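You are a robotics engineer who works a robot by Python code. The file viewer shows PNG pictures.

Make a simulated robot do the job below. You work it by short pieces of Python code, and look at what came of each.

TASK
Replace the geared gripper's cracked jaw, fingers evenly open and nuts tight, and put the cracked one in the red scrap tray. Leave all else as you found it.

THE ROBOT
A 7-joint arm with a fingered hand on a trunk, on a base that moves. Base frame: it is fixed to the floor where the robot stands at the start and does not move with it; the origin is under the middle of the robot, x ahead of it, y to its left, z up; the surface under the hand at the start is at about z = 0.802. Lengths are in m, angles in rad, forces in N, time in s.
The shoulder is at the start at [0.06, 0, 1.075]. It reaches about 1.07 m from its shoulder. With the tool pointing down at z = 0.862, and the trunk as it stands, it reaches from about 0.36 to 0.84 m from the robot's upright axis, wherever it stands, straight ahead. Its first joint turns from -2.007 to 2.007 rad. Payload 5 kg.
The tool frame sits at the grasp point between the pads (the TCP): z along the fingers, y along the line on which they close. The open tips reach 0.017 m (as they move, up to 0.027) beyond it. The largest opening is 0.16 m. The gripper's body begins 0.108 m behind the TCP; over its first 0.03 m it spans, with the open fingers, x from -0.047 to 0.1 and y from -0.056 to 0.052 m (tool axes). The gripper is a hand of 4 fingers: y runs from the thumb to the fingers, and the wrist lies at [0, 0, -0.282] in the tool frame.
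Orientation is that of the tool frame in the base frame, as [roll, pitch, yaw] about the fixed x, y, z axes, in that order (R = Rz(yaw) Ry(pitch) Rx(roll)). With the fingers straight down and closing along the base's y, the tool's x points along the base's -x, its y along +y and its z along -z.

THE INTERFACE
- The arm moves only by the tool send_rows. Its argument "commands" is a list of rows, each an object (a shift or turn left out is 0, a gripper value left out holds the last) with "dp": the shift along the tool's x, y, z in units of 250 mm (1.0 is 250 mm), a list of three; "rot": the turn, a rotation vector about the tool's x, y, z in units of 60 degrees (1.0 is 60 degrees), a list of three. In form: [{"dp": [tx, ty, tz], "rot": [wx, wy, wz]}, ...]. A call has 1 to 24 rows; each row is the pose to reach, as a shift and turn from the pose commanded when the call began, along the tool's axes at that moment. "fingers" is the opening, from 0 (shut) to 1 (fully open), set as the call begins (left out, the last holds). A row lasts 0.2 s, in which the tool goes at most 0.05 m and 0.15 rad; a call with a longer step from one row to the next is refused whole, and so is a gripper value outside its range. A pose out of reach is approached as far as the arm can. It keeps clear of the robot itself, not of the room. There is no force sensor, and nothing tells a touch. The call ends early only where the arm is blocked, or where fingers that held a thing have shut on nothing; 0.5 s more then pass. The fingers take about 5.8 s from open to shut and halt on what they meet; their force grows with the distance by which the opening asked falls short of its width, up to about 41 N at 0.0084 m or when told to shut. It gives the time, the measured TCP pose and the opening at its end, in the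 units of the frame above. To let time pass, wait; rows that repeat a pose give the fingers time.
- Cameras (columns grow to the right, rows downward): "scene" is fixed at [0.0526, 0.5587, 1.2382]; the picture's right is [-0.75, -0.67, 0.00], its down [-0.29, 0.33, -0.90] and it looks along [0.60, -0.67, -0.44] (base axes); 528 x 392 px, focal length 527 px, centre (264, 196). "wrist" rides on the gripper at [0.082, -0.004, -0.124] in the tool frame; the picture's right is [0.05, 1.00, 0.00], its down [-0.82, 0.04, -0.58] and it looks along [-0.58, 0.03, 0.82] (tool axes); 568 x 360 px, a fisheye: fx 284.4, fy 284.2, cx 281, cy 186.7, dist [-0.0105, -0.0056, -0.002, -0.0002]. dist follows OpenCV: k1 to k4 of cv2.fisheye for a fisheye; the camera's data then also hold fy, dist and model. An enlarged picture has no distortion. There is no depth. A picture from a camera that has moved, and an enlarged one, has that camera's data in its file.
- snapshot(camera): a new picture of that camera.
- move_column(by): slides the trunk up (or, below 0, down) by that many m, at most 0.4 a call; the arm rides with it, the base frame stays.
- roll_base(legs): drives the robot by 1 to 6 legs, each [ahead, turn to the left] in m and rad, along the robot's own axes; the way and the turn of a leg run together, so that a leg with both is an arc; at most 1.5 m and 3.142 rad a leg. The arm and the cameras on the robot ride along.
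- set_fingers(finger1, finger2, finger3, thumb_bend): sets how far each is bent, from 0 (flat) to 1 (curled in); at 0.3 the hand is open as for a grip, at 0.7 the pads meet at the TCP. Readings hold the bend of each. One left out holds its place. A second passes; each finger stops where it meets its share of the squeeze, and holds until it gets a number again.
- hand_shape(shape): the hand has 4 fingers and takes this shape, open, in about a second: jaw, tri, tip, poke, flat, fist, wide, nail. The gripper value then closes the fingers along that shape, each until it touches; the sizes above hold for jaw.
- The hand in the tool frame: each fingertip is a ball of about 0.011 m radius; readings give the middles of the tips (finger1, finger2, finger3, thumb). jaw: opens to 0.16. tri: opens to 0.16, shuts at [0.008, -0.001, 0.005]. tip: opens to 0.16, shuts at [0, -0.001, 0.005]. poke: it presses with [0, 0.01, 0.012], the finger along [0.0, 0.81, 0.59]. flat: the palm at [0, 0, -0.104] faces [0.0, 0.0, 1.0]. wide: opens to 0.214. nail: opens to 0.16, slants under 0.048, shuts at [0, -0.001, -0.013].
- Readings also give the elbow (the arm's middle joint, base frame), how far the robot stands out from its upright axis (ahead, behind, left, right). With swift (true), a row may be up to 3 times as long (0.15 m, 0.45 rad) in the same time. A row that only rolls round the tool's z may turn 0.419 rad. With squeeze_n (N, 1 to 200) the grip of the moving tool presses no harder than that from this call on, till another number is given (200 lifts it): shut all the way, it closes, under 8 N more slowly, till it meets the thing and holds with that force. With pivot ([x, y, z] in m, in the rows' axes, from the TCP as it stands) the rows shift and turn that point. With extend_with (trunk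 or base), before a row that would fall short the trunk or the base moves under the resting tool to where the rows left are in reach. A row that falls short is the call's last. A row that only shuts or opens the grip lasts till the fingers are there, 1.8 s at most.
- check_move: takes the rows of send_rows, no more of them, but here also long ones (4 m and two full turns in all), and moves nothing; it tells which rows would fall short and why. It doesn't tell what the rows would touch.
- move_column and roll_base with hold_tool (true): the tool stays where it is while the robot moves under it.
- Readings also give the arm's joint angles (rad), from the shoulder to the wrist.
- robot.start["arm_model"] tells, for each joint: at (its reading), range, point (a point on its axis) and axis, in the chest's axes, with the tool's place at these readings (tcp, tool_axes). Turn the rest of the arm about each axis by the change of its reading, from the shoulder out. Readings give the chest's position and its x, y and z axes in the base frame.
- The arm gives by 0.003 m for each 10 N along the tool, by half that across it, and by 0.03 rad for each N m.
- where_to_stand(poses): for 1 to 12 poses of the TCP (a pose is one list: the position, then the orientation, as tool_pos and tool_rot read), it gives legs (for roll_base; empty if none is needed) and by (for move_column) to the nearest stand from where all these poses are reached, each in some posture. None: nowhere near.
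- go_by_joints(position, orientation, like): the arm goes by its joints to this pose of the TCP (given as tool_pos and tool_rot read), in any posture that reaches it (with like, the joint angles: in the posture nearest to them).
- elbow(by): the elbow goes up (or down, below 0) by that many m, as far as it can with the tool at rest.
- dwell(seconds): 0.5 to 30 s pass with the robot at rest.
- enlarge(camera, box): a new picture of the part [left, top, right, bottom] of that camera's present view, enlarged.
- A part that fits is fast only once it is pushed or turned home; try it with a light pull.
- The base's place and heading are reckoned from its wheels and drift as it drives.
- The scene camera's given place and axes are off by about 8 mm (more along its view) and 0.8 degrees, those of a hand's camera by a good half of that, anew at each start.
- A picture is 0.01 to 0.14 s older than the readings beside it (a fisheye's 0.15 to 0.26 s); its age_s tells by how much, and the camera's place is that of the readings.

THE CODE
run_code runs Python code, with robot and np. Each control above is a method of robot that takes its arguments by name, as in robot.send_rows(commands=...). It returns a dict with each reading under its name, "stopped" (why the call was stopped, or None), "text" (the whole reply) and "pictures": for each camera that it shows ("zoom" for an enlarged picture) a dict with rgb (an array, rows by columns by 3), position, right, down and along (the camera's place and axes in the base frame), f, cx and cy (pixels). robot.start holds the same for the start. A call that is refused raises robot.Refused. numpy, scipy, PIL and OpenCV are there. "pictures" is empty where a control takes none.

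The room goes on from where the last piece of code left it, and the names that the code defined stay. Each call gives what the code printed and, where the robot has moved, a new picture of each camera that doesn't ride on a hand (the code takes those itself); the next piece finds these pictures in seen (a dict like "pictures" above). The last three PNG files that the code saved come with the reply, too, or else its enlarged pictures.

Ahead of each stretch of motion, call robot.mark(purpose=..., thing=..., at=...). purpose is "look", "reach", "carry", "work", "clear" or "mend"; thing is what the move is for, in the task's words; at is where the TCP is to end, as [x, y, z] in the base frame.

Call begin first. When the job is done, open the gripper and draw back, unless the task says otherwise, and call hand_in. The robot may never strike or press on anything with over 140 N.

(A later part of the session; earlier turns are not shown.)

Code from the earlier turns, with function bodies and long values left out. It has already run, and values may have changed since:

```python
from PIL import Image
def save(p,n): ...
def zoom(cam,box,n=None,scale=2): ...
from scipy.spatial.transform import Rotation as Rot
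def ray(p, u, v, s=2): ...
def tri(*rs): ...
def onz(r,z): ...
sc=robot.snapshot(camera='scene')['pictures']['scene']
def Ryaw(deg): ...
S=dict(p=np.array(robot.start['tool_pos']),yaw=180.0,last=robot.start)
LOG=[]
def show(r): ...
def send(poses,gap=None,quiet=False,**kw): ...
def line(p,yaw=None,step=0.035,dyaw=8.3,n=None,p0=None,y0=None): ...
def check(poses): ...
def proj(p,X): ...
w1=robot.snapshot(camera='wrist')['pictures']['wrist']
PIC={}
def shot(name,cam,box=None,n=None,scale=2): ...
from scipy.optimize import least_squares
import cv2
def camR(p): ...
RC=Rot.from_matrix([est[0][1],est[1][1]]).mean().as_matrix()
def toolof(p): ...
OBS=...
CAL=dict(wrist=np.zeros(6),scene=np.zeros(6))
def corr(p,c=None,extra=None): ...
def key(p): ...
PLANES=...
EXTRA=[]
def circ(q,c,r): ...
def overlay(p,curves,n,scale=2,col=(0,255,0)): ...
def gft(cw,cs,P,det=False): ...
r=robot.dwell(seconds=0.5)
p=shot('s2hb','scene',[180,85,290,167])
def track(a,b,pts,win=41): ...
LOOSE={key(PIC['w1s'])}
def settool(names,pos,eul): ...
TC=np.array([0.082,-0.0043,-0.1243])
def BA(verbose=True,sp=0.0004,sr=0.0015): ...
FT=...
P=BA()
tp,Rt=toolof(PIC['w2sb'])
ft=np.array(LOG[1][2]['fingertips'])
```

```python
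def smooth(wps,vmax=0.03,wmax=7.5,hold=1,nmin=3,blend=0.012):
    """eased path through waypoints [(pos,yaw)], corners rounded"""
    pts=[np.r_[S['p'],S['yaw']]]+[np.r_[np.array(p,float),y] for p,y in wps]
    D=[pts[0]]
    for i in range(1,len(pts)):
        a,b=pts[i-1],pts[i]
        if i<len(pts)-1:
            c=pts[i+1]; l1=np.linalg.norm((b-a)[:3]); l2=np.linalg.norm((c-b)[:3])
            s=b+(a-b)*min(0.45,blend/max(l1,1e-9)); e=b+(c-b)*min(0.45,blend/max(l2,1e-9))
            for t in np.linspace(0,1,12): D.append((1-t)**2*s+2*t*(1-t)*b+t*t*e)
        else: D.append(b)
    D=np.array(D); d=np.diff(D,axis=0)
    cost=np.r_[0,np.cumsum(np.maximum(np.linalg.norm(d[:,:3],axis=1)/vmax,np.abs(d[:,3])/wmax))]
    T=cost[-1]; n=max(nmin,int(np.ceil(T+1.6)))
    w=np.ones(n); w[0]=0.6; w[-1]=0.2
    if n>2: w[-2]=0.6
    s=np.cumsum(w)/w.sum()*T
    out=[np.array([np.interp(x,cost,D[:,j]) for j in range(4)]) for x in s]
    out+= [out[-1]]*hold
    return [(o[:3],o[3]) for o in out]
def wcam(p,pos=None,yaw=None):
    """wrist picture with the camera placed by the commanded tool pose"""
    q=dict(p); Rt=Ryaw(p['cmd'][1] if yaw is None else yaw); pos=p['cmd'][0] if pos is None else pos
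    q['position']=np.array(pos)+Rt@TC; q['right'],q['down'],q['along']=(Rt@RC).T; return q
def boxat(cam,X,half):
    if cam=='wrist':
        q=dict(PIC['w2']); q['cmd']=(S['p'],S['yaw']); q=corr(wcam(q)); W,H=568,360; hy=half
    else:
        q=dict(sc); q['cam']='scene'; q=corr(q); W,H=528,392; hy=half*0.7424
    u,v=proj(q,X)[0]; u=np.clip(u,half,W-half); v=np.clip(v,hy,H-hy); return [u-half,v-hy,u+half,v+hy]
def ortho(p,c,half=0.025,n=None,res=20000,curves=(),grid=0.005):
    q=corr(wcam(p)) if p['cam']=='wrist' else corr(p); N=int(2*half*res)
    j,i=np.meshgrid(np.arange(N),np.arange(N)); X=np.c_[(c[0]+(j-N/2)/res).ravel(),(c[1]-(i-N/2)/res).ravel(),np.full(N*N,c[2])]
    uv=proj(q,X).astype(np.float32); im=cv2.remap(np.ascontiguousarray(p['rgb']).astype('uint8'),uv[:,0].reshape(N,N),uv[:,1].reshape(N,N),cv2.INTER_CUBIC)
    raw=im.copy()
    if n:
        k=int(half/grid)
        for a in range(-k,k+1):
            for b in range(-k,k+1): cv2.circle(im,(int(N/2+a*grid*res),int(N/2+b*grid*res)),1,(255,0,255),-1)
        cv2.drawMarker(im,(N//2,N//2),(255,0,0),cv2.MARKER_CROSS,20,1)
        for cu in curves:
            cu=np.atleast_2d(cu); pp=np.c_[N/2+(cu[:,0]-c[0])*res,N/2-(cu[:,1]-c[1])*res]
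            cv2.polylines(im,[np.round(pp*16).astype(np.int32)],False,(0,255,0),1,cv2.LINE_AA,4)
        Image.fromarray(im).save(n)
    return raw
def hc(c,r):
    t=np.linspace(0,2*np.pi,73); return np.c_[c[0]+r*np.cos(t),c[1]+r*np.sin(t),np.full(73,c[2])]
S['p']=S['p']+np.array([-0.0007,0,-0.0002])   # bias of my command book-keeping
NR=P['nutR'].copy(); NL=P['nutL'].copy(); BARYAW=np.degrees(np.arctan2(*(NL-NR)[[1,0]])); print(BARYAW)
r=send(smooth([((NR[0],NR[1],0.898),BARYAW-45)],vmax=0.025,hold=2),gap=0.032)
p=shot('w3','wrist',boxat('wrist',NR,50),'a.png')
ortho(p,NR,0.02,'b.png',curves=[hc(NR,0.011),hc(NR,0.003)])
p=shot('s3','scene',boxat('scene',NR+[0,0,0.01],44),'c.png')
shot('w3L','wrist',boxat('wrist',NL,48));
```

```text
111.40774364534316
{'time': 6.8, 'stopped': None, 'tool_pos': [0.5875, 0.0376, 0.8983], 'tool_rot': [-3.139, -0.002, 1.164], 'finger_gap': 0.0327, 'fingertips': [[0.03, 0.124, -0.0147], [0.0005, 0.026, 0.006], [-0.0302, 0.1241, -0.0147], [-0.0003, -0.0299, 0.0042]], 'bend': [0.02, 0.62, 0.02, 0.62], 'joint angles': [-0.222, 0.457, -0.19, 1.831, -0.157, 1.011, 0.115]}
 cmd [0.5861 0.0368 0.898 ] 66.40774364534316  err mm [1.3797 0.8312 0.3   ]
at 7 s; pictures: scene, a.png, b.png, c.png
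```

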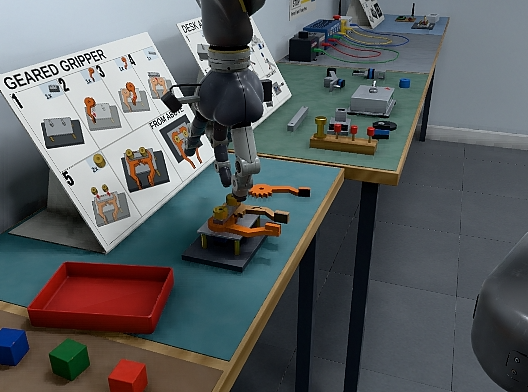

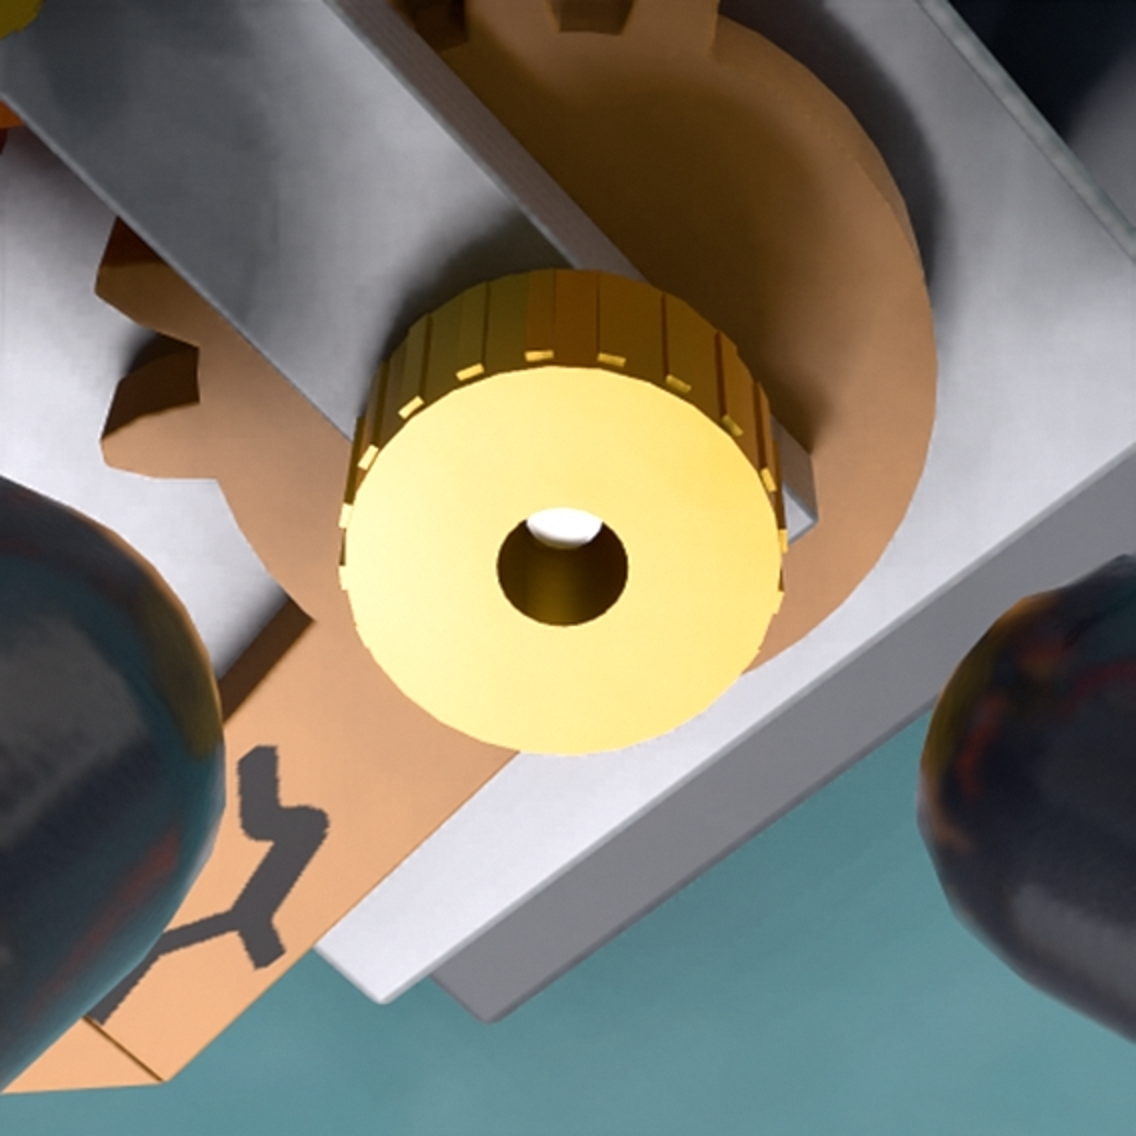

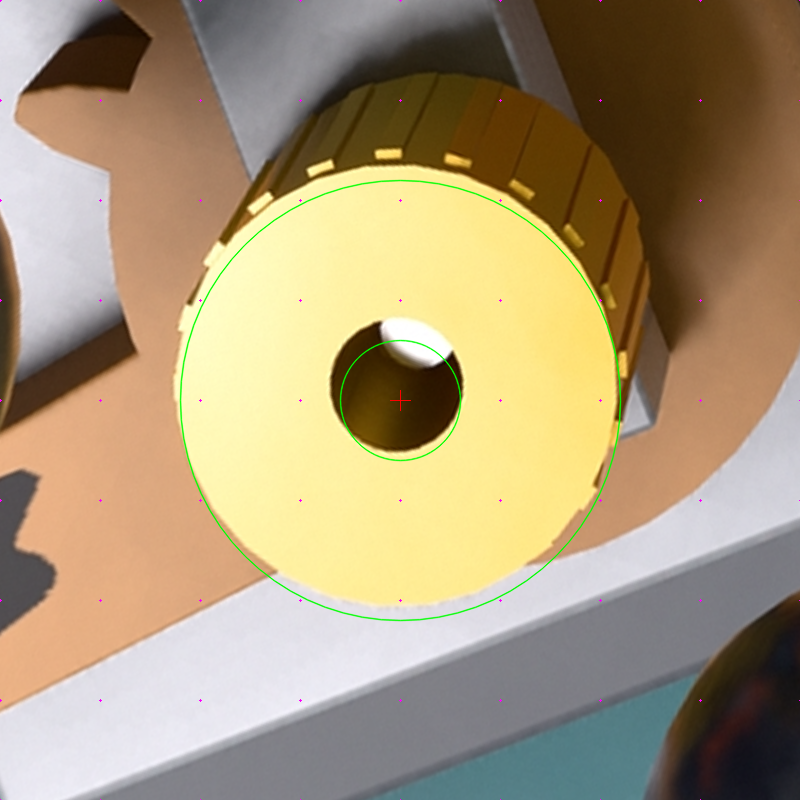

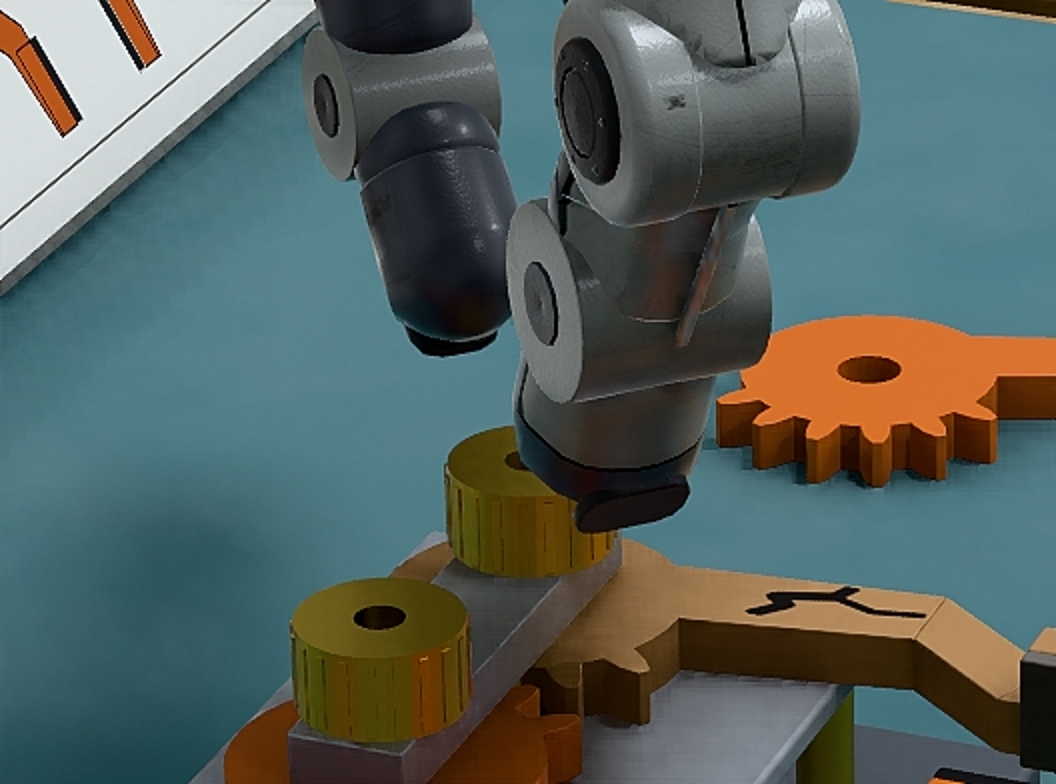

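```python
NRc=np.array([0.5860,0.0375,0.8743])
def hold(n): return [(S['p'].copy(),S['yaw'])]*n
r=send(smooth([((NRc[0],NRc[1],0.876),BARYAW-45)],vmax=0.012,hold=0))
r=send(hold(1),gap=0,squeeze_n=20)
print(r['text'])
p=shot('w4','wrist',boxat('wrist',NRc,50),'a.png')
ortho(p,NRc,0.02,'b.png',curves=[hc(NRc,0.011),hc(NRc,0.0033)])
p=shot('s4','scene',boxat('scene',NR+[0,0,0.01],44),'c.png')
```

```text
{'time': 7.9, 'stopped': None, 'tool_pos': [0.586, 0.0376, 0.8763], 'tool_rot': [-3.138, -0.002, 1.164], 'finger_gap': 0.0327, 'fingertips': [[0.03, 0.124, -0.0147], [0.0005, 0.026, 0.006], [-0.0302, 0.1241, -0.0147], [-0.0003, -0.0299, 0.0042]], 'bend': [0.02, 0.62, 0.02, 0.62], 'joint angles': [-0.218, 0.49, -0.183, 1.845, -0.133, 0.956, 0.127]}
 cmd [0.586  0.0375 0.876 ] 66.40774364534316  err mm [0.  0.1 0.3]
{'time': 10.2, 'stopped': None, 'tool_pos': [0.5862, 0.0379, 0.8763], 'tool_rot': [-3.139, -0.003, 1.164], 'finger_gap': 0.0195, 'fingertips': [[0.0308, 0.0973, 0.0029], [-0.0005, 0.0184, 0.0049], [-0.0301, 0.0971, 0.0027], [-0.0007, -0.0213, 0.0021]], 'bend': [0.25, 0.67, 0.25, 0.65], 'joint angles': [-0.22, 0.489, -0.183, 1.845, -0.131, 0.953, 0.127]}
 cmd [0.586  0.0375 0.876 ] 66.40774364534316  err mm [0.2 0.4 0.3]
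time: 10.2
tool_pos: [0.5862, 0.0379, 0.8763]
tool_rot: [-3.139, -0.003, 1.164]
finger_gap: 0.0195
shape: tip
bend: [0.25, 0.67, 0.25, 0.65]
fingertips: [[0.0308, 0.0973, 0.0029], [-0.0005, 0.0184, 0.0049], [-0.0301, 0.0971, 0.0027], [-0.0007, -0.0213, 0.0021]]
joint angles: [-0.22, 0.489, -0.183, 1.845, -0.131, 0.953, 0.127]
elbow: [0.2712, 0.0415, 1.3971]
joints allow a turn about the tool's z of: [4.712, -3.665]
trunk travel left (down, up): [-0.684, 0.306]
robot x, y, heading: [0.0007, -0.0014, 0.001]
stands out: [0.704, 0.302, 0.345, 0.345]
chest position: [0.0009, 0.0002, 1.0749]
chest axes: [[1.0, 0.0, -0.0003], [0.0, 1.0, -0.0001], [0.0003, 0.0001, 1.0]]
at 10 s; pictures: scene, a.png, b.png, c.png
```

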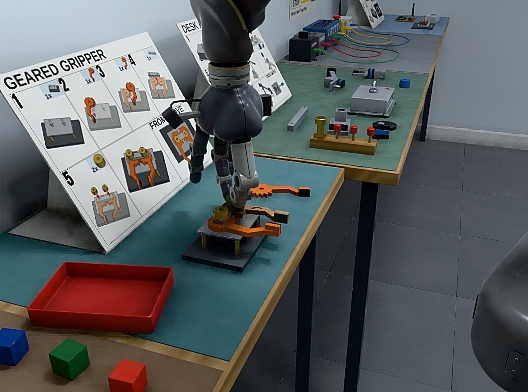

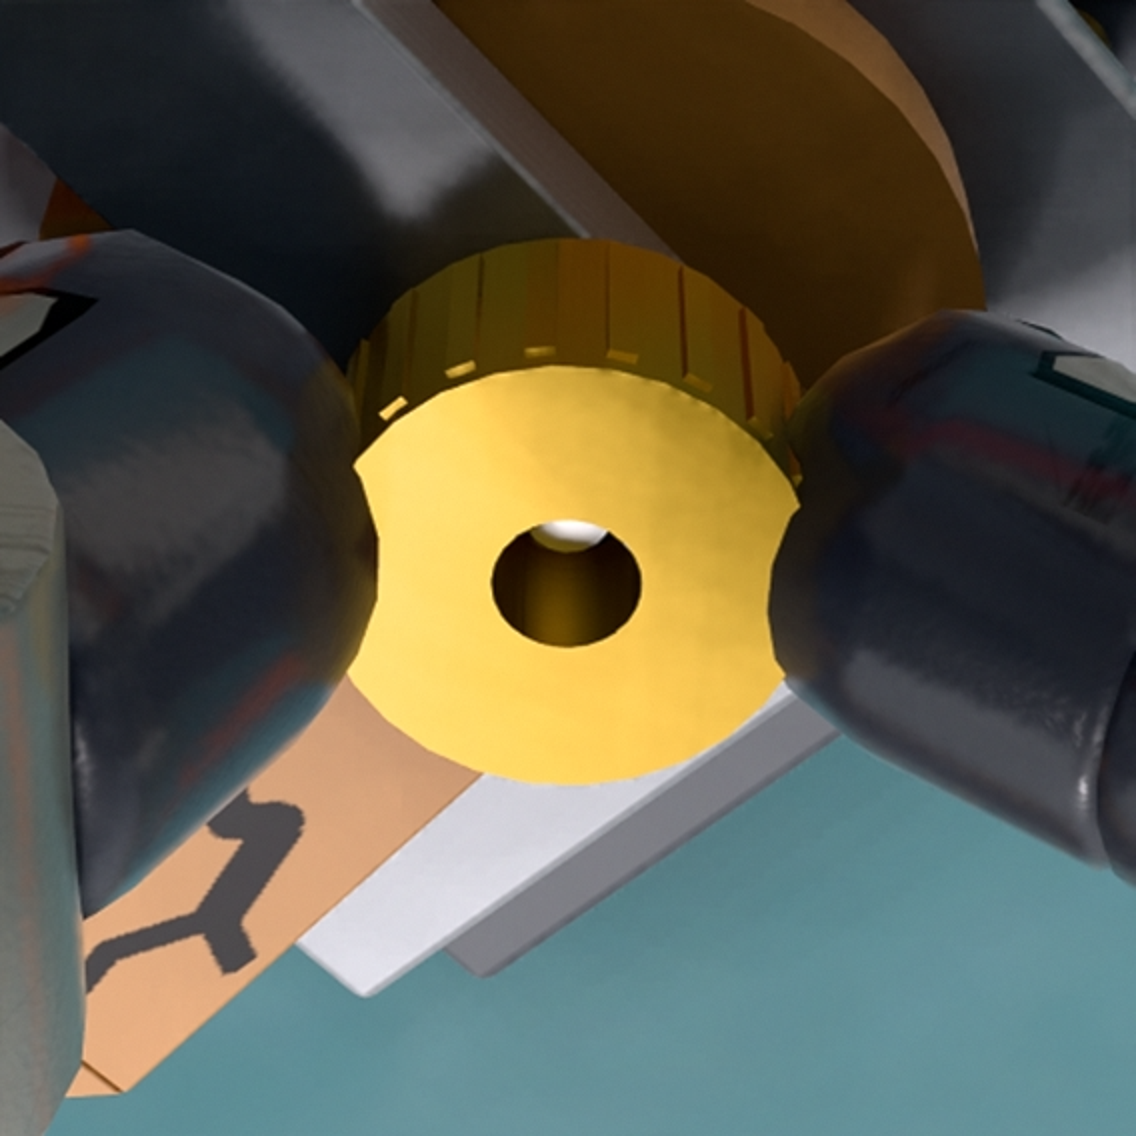

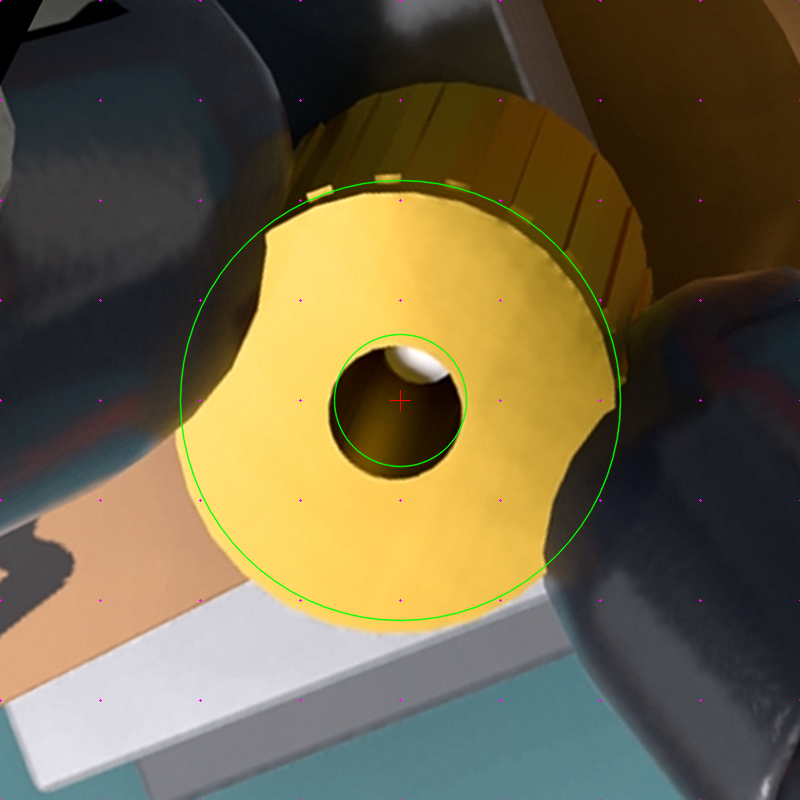

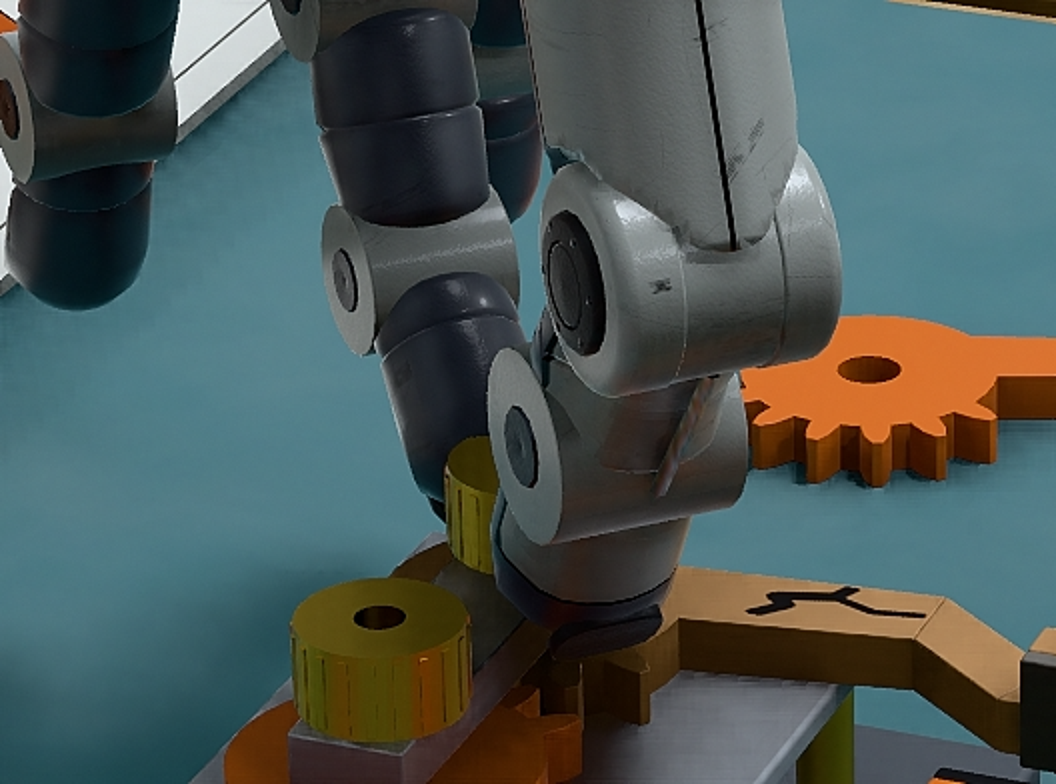

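```python
robot.mark(purpose='work',thing='nut over the cracked jaw (unscrew)',at=[0.586,0.037,0.876])
NRc=np.array([0.5859,0.0372,0.8743])
r=send(smooth([((NRc[0],NRc[1],0.876),BARYAW+45)],wmax=14,hold=1))
p=shot('w5','wrist',boxat('wrist',NRc,50),'a.png')
ortho(p,NRc,0.02,'b.png',curves=[hc(NRc,0.011),hc(NRc,0.0033)])
p=shot('s5','scene',boxat('scene',NR+[0,0,0.01],44),'c.png')
```

```text
{'time': 12.3, 'stopped': None, 'tool_pos': [0.5864, 0.0377, 0.8764], 'tool_rot': [3.136, 0.0, 2.729], 'finger_gap': 0.0195, 'fingertips': [[0.0302, 0.0951, 0.0038], [-0.0005, 0.0184, 0.0049], [-0.0295, 0.0954, 0.0042], [-0.0007, -0.0213, 0.0021]], 'bend': [0.27, 0.67, 0.27, 0.65], 'joint angles': [0.07, 0.487, 0.169, 1.848, -0.353, 0.948, -1.258]}
 cmd [0.5859 0.0372 0.876 ] 156.40774364534315  err mm [0.5 0.5 0.4]
at 12 s; pictures: scene, a.png, b.png, c.png
```

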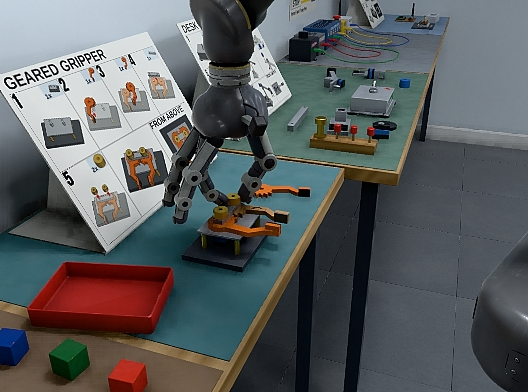

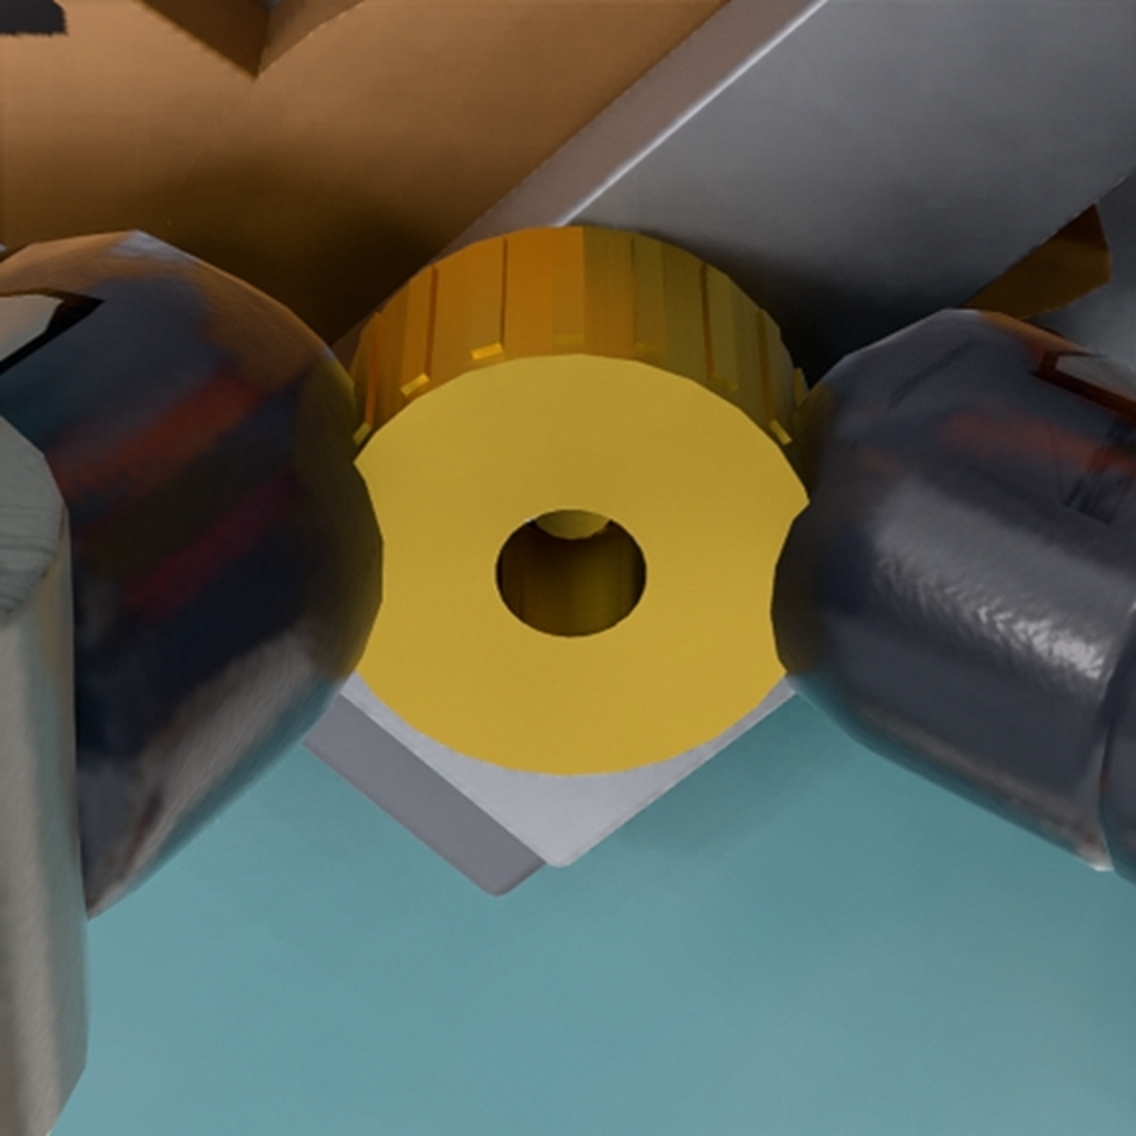

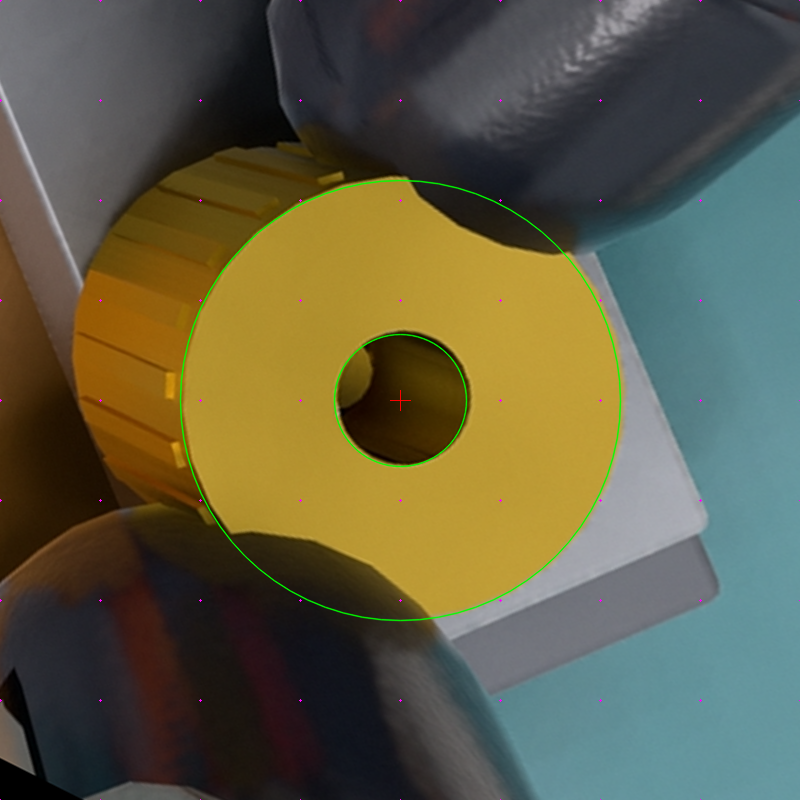

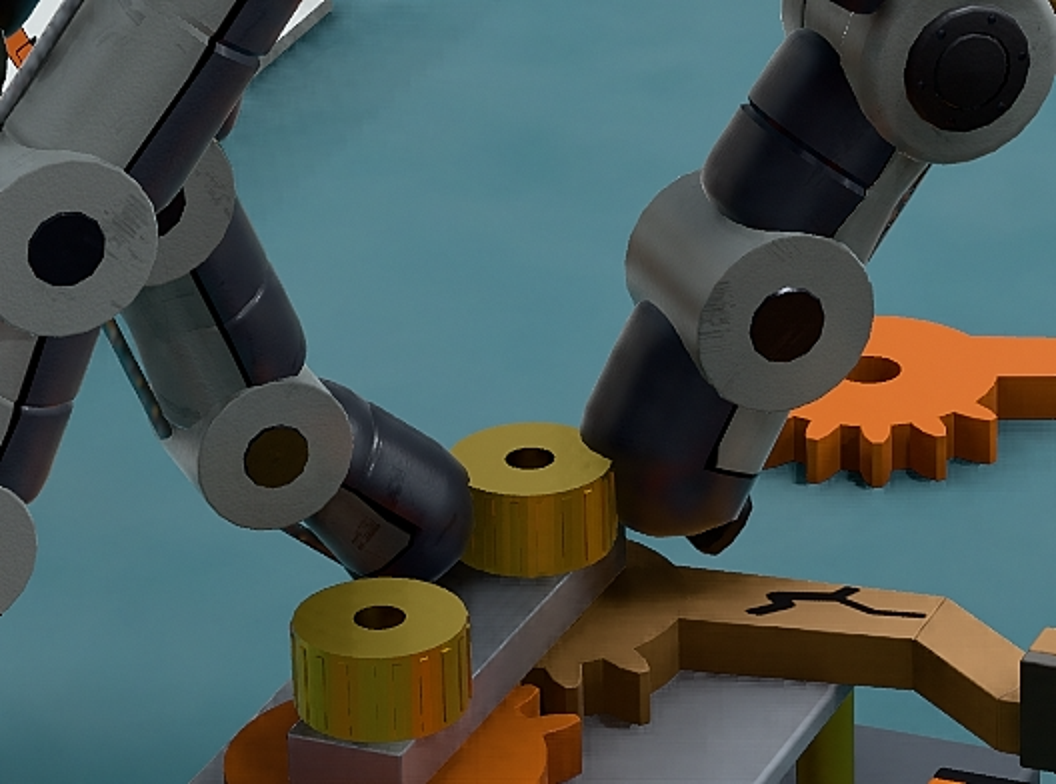

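```python
from scipy import ndimage as ndi
def hole_px(p,X,rad=22):
    """centre of the dark hole near the projection of X (1x pixel coords)"""
    q=corr(wcam(p)) if p['cam']=='wrist' else corr(p)
    u,v=proj(q,X)[0]; g=p['rgb'].astype(float)[:,:,1]
    u0,v0=int(round(u))-rad,int(round(v))-rad; w=g[v0:v0+2*rad+1,u0:u0+2*rad+1]
    yy,xx=np.mgrid[-rad:rad+1,-rad:rad+1]; inner=(xx/rad)**2+(yy/(0.55*rad))**2<1
    hi=np.percentile(w[inner],70); m=w<0.62*hi
    lab,n=ndi.label(m); best=None
    for i in range(1,n+1):
        mm=ndi.binary_fill_holes(lab==i); ys,xs=np.nonzero(mm)
        if len(ys)<40 or ys.min()==0 or xs.min()==0 or ys.max()==2*rad or xs.max()==2*rad: continue
        if best is None or len(ys)>best[2]: best=(u0+xs.mean(),v0+ys.mean(),len(ys))
    return best
def nut_h(p,N,guess=0.0):
    b=hole_px(p,N+[0,0,guess])
    if b is None: return None
    o,d=ray(corr(p),b[0],b[1],1); t=((N-o)[:2]@d[:2])/(d[:2]@d[:2]); X=o+t*d
    return round((X[2]-N[2])*1000,2),round(float(d[0]*(X-N)[1]-d[1]*(X-N)[0])*1000,2),b[2]
print('R0',nut_h(PIC['zA'],NR),'L0',nut_h(PIC['zA'],NL),'R1',nut_h(PIC['s5'],NR),'L1',nut_h(PIC['s5'],NL))
SB=boxat('scene',NR+[0,0,0.01],44)
def roll(p,yaw,w=20,hold_=0): return smooth([(p,yaw)],wmax=w,hold=hold_)
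def brief(r,t=''): print(t,r['time'],r['stopped'],'gap',r['finger_gap'],'err',np.round((np.array(r['tool_pos'])-S['p'])*1000,1),'dyaw',round((np.degrees(r['tool_rot'][2])-S['yaw']+180)%360-180,2),'tips',r['fingertips'][0],r['fingertips'][1],r['fingertips'][3],'j7',r['joint angles'][6])
def stroke(N,z0,z1,y0,y1,sq=10,og=0.031,cg=0.0125,w=18):
    brief(send(hold(1),gap=og,quiet=True),'open')
    brief(send(roll((N[0],N[1],z0),y0,22),quiet=True),'back')
    brief(send(hold(1),gap=cg,squeeze_n=sq,quiet=True),'shut')
    r=send(roll((N[0],N[1],z1),y1,w),quiet=True); brief(r,'turn'); return r
stroke(NRc,0.8755,0.8763,BARYAW-46,BARYAW+46)
p=shot('s6','scene',SB,'c.png'); print(nut_h(p,NR,0.001),nut_h(p,NL))
p=shot('w6','wrist',boxat('wrist',NRc,50),'a.png',scale=1)
```

```text
R0 (np.float64(-0.01), 0.07, 208) L0 (np.float64(0.0), 0.05, 240) R1 (np.float64(0.21), 0.07, 212) L1 (np.float64(-0.03), 0.07, 249)
open 13.6 None gap 0.0302 err [1.6 1.3 0.4] dyaw -0.33 tips [0.0304, 0.1156, -0.0085] [-0.0005, 0.0247, 0.0067] [0.0, -0.0285, 0.0047] j7 -1.258
back 15.3 None gap 0.0299 err [-0.8  1.4  1.1] dyaw -0.03 tips [0.0297, 0.119, -0.0101] [-0.0005, 0.0247, 0.0067] [0.0, -0.0285, 0.0047] j7 0.145
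shut 16.6 None gap 0.0187 err [-0.7  1.3  0.7] dyaw 0.2 tips [0.0298, 0.1088, -0.002] [0.0003, 0.0194, 0.0061] [0.0004, -0.021, 0.0041] j7 0.143
turn 18.9 None gap 0.0174 err [0.2 0.7 0.7] dyaw -0.3 tips [0.0304, 0.1079, -0.0007] [0.0, 0.0171, 0.0061] [0.0004, -0.021, 0.0041] j7 -1.274
(np.float64(0.46), 0.09, 215) (np.float64(-0.03), 0.07, 249)
at 19 s; pictures: scene, c.png, a.png
```

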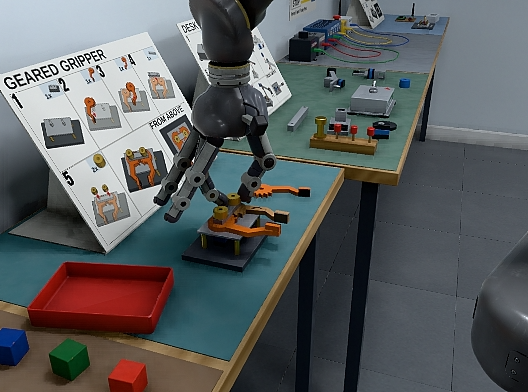

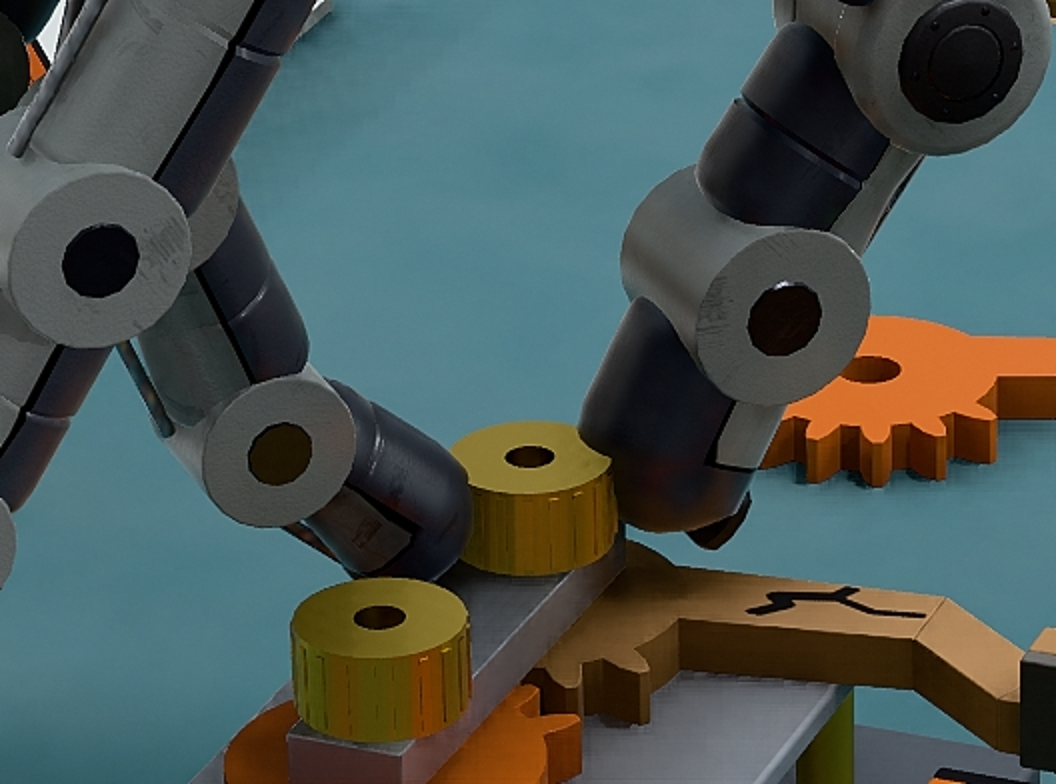

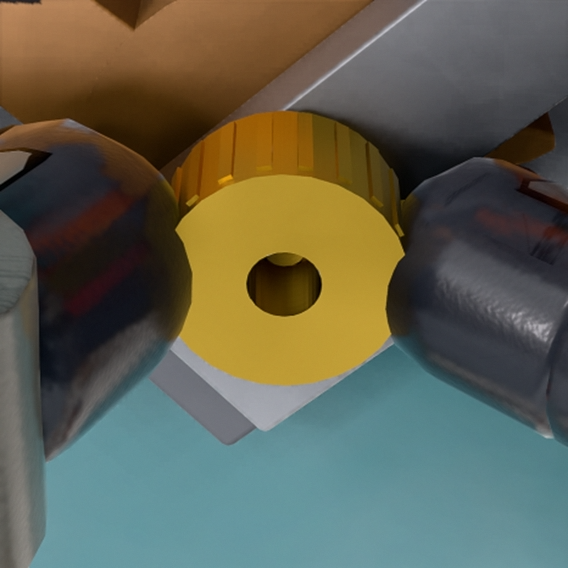

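```python
NRc=np.array([0.5858,0.0368,0.8743])
hR=[0,0.21,0.46]
for k in range(4):
    z0=max(0.8752,0.8740+hR[-1]/1000)
    r=stroke(NRc,z0,z0+0.0011,BARYAW-46,BARYAW+48,sq=12)
    p=shot('s7','scene',SB,'c.png'); h=nut_h(p,NR,hR[-1]/1000); l=nut_h(p,NL); print('>>>',h,l)
    if h is None or r['stopped']: break
    hR.append(h[0])
    if not 0.12<hR[-1]-hR[-2]<0.42 or abs(h[1])>0.5: break
p=shot('w7','wrist',boxat('wrist',NRc,50),'a.png',scale=1)
```

```text
open 20.3 None gap 0.0307 err [-0.4  0.3  0.1] dyaw -0.02 tips [0.0299, 0.1241, -0.0138] [0.0002, 0.0259, 0.006] [0.0003, -0.0274, 0.004] j7 -1.276
back 22.0 None gap 0.0307 err [-0.1  1.1 -0.9] dyaw -0.26 tips [0.0297, 0.1232, -0.0132] [0.0002, 0.0259, 0.006] [0.0003, -0.0274, 0.004] j7 0.152
shut 23.1 None gap 0.0193 err [ 0.1  1.  -0.7] dyaw -0.09 tips [0.0302, 0.1188, -0.0101] [0.0003, 0.0194, 0.0066] [0.0005, -0.0208, 0.004] j7 0.148
turn 24.9 None gap 0.0168 err [ 2.2  0.9 -1.4] dyaw 0.1 tips [0.0291, 0.0952, 0.0053] [0.0002, 0.0178, 0.0063] [0.0007, -0.0195, 0.005] j7 -1.297
>>> (np.float64(0.71), 0.1, 212) (np.float64(-0.03), 0.07, 249)
open 26.3 None gap 0.0316 err [-0.3  0.5  0.3] dyaw -0.18 tips [0.0304, 0.123, -0.0143] [-0.0003, 0.0264, 0.0062] [-0.0001, -0.0276, 0.0049] j7 -1.297
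back 28.0 None gap 0.0315 err [0.  0.9 1.1] dyaw 0.02 tips [0.0301, 0.1239, -0.015] [-0.0003, 0.0264, 0.0062] [-0.0001, -0.0276, 0.0049] j7 0.15
shut 29.3 None gap 0.0186 err [0.1 0.4 1. ] dyaw 0.25 tips [0.0301, 0.1138, -0.0062] [0.0, 0.0192, 0.0057] [-0.0001, -0.021, 0.0047] j7 0.147
turn 31.1 None gap 0.0166 err [ 1.3  1.  -0.9] dyaw -0.01 tips [0.0296, 0.0946, 0.0035] [-0.0001, 0.0186, 0.0075] [0.0004, -0.0206, 0.0032] j7 -1.304
>>> (np.float64(0.96), 0.12, 211) (np.float64(-0.03), 0.07, 249)
open 32.6 None gap 0.0327 err [-0.5  0.8  0.6] dyaw -0.01 tips [0.0305, 0.1227, -0.0128] [0.0004, 0.0269, 0.0059] [0.0001, -0.0278, 0.004] j7 -1.304
back 34.3 None gap 0.0327 err [ 0.   0.2 -1.1] dyaw -0.21 tips [0.0305, 0.1227, -0.0128] [0.0004, 0.0269, 0.0059] [0.0001, -0.0278, 0.004] j7 0.162
shut 35.6 None gap 0.0184 err [ 0.3 -0.2 -1. ] dyaw 0.08 tips [0.0302, 0.1152, -0.0069] [0.0008, 0.019, 0.0061] [-0.0005, -0.0208, 0.004] j7 0.157
turn 37.4 None gap 0.017 err [ 0.9 -0.6 -0.5] dyaw 0.16 tips [0.0305, 0.0949, 0.0051] [-0.0001, 0.0178, 0.0061] [0.0003, -0.0198, 0.0032] j7 -1.297
>>> (np.float64(1.19), 0.07, 209) (np.float64(-0.03), 0.07, 249)
open 38.9 None gap 0.0315 err [-1.2  0.5 -0.2] dyaw -0.01 tips [0.0297, 0.1217, -0.0119] [0.0005, 0.0271, 0.0075] [-0.0004, -0.0273, 0.0034] j7 -1.295
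back 40.5 None gap 0.0315 err [ 0.4  0.  -1. ] dyaw -0.15 tips [0.0303, 0.1162, -0.0067] [-0.001, 0.0253, 0.0072] [-0.0004, -0.0273, 0.0034] j7 0.15
shut 41.6 None gap 0.0193 err [-0.4  1.3 -0.4] dyaw 0.08 tips [0.0304, 0.1135, -0.0058] [0.0002, 0.0187, 0.0057] [-0.0006, -0.0219, 0.0041] j7 0.147
turn 43.5 None gap 0.0165 err [1.1 0.3 0.5] dyaw 0.05 tips [0.0302, 0.0933, 0.0043] [0.0002, 0.0187, 0.0057] [0.0002, -0.0199, 0.0038] j7 -1.306
>>> (np.float64(1.43), 0.08, 212) (np.float64(-0.03), 0.07, 249)
at 44 s; pictures: scene, c.png, a.png
```

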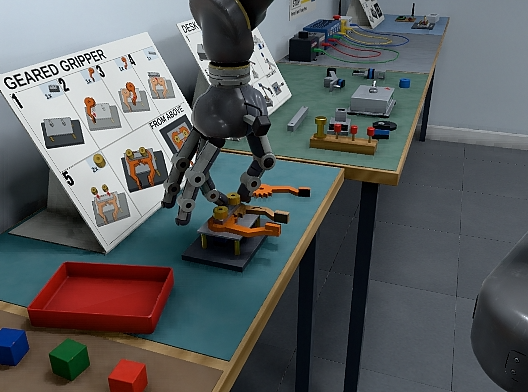

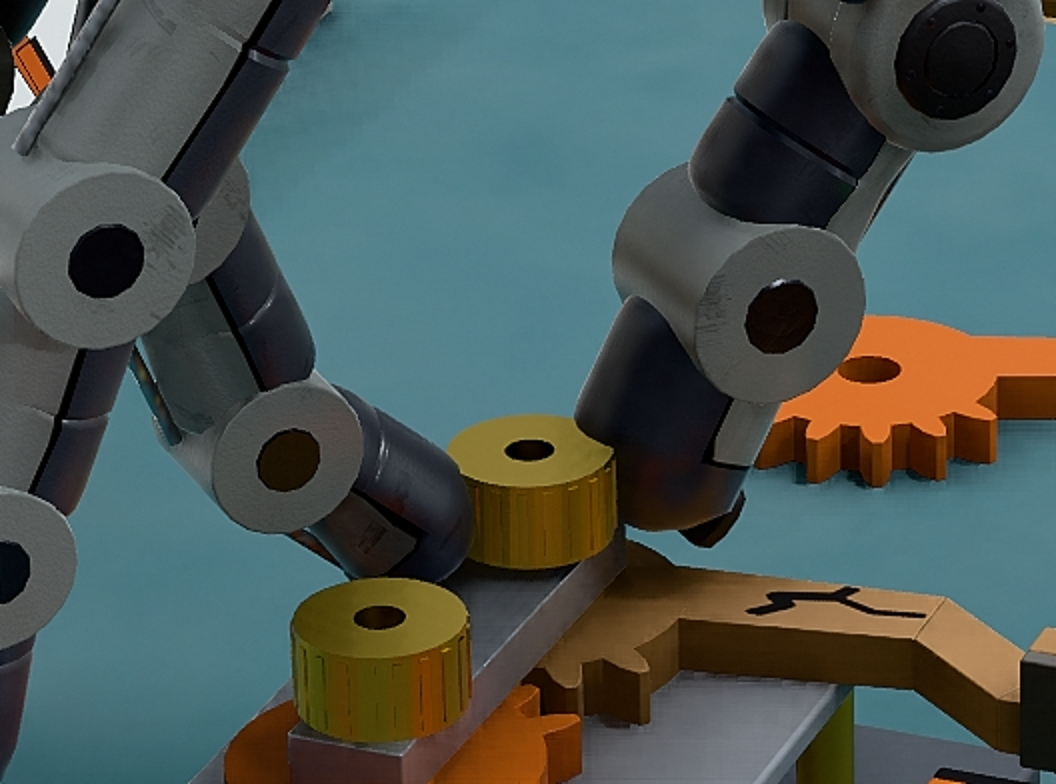

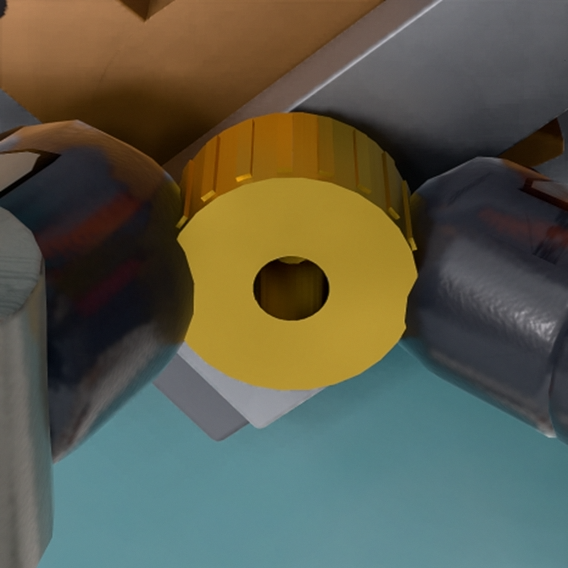

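```python
def unscrew(N,Nm,No,hs,n,y0,y1,box,rise):
    for k in range(n):
        z0=max(0.8752,0.8746+hs[-1]/1000)
        r=stroke(N,z0,z0+0.0012+rise/1000,y0,y1,sq=12)
        p=shot('s7','scene',box,'c.png'); h=nut_h(p,Nm,(hs[-1]+rise)/1000); l=nut_h(p,No) if No is not None else None; print('>>>',h,l)
        if h is None or r['stopped']: break
        hs.append(h[0])
        if not rise-0.13<hs[-1]-hs[-2]<rise+0.15 or abs(h[1])>0.4: break
    p=shot('w7','wrist',boxat('wrist',N,50),'a.png',scale=1)
unscrew(NRc,NR,NL,hR,4,BARYAW-48,BARYAW+45,SB,0.25)
```

```text
open 45.0 None gap 0.033 err [-0.4 -0.4  0.2] dyaw -0.07 tips [0.0301, 0.1247, -0.0152] [-0.0003, 0.0257, 0.0059] [-0.0001, -0.0285, 0.0031] j7 -1.307
back 46.7 None gap 0.033 err [-0.7  0.8 -1.2] dyaw 0.02 tips [0.0301, 0.1247, -0.0152] [-0.0003, 0.0257, 0.0059] [-0.0001, -0.0285, 0.0031] j7 0.187
shut 48.2 None gap 0.0196 err [-0.3  0.3 -1.2] dyaw 0.25 tips [0.0304, 0.1108, -0.0041] [-0.0007, 0.0192, 0.0054] [-0.0005, -0.0211, 0.0031] j7 0.183
turn 50.0 None gap 0.0174 err [ 1.4  0.5 -0.8] dyaw 0.07 tips [0.0299, 0.0964, 0.0045] [-0.0007, 0.0192, 0.0054] [0.001, -0.0208, 0.0026] j7 -1.257
>>> (np.float64(1.68), 0.08, 214) (np.float64(-0.03), 0.07, 249)
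open 51.5 None gap 0.0307 err [-1.2  0.2 -0.3] dyaw -0.33 tips [0.0301, 0.1249, -0.016] [0.0002, 0.0258, 0.0071] [0.0003, -0.0278, 0.0032] j7 -1.251
back 53.1 None gap 0.0307 err [ 0.5 -0.3  0.4] dyaw -0.21 tips [0.0296, 0.1234, -0.0141] [0.0002, 0.0258, 0.0071] [0.0003, -0.0278, 0.0032] j7 0.178
shut 54.4 None gap 0.0172 err [ 0.7 -0.3 -0.1] dyaw 0.13 tips [0.03, 0.1128, -0.0046] [0.0002, 0.0165, 0.0062] [0.0007, -0.0209, 0.0041] j7 0.175
turn 56.2 None gap 0.0166 err [ 0.7  1.9 -1. ] dyaw 0.3 tips [0.0297, 0.0958, 0.005] [0.0001, 0.0181, 0.0062] [0.0007, -0.0209, 0.0041] j7 -1.262
>>> (np.float64(1.94), 0.05, 214) (np.float64(-0.02), 0.06, 248)
open 57.7 None gap 0.0308 err [-0.4  0.  -1.3] dyaw -0.1 tips [0.0299, 0.1229, -0.0127] [0.0003, 0.0261, 0.0055] [0.0002, -0.0285, 0.0045] j7 -1.257
back 59.3 None gap 0.0309 err [-0.8  1.3 -0.3] dyaw 0.08 tips [0.0305, 0.1238, -0.0139] [0.0003, 0.0261, 0.0055] [0.0002, -0.0285, 0.0045] j7 0.182
shut 60.8 None gap 0.0179 err [ 0.5 -0.6 -0.2] dyaw -0.04 tips [0.0301, 0.1101, -0.0039] [-0.0002, 0.0175, 0.0058] [-0.0004, -0.0213, 0.0025] j7 0.183
turn 62.6 None gap 0.0176 err [ 0.7  1.  -1.6] dyaw 0.35 tips [0.0306, 0.0947, 0.0043] [-0.0002, 0.0175, 0.0058] [-0.0004, -0.0213, 0.0025] j7 -1.257
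>>> (np.float64(2.18), 0.06, 212) (np.float64(-0.02), 0.06, 248)
open 64.1 None gap 0.0301 err [0.  0.3 0. ] dyaw 0.01 tips [0.0299, 0.1237, -0.0137] [0.0004, 0.0261, 0.0064] [0.0006, -0.0283, 0.0038] j7 -1.253
back 65.8 None gap 0.0301 err [-1.   1.9  0.3] dyaw -0.21 tips [0.0304, 0.1225, -0.0117] [0.0004, 0.0261, 0.0064] [0.0006, -0.0283, 0.0038] j7 0.19
shut 67.1 None gap 0.017 err [-1.   1.7  0.3] dyaw 0.08 tips [0.0295, 0.1103, -0.0024] [-0.0003, 0.0195, 0.0055] [0.0002, -0.0214, 0.0036] j7 0.187
turn 69.5 None gap 0.0166 err [-0.1  0.3 -0.9] dyaw -0.22 tips [0.0302, 0.0944, 0.0039] [-0.0003, 0.0195, 0.0055] [0.0, -0.0202, 0.0044] j7 -1.246
>>> (np.float64(2.44), 0.06, 210) (np.float64(-0.02), 0.06, 248)
at 70 s; pictures: scene, c.png, a.png
```

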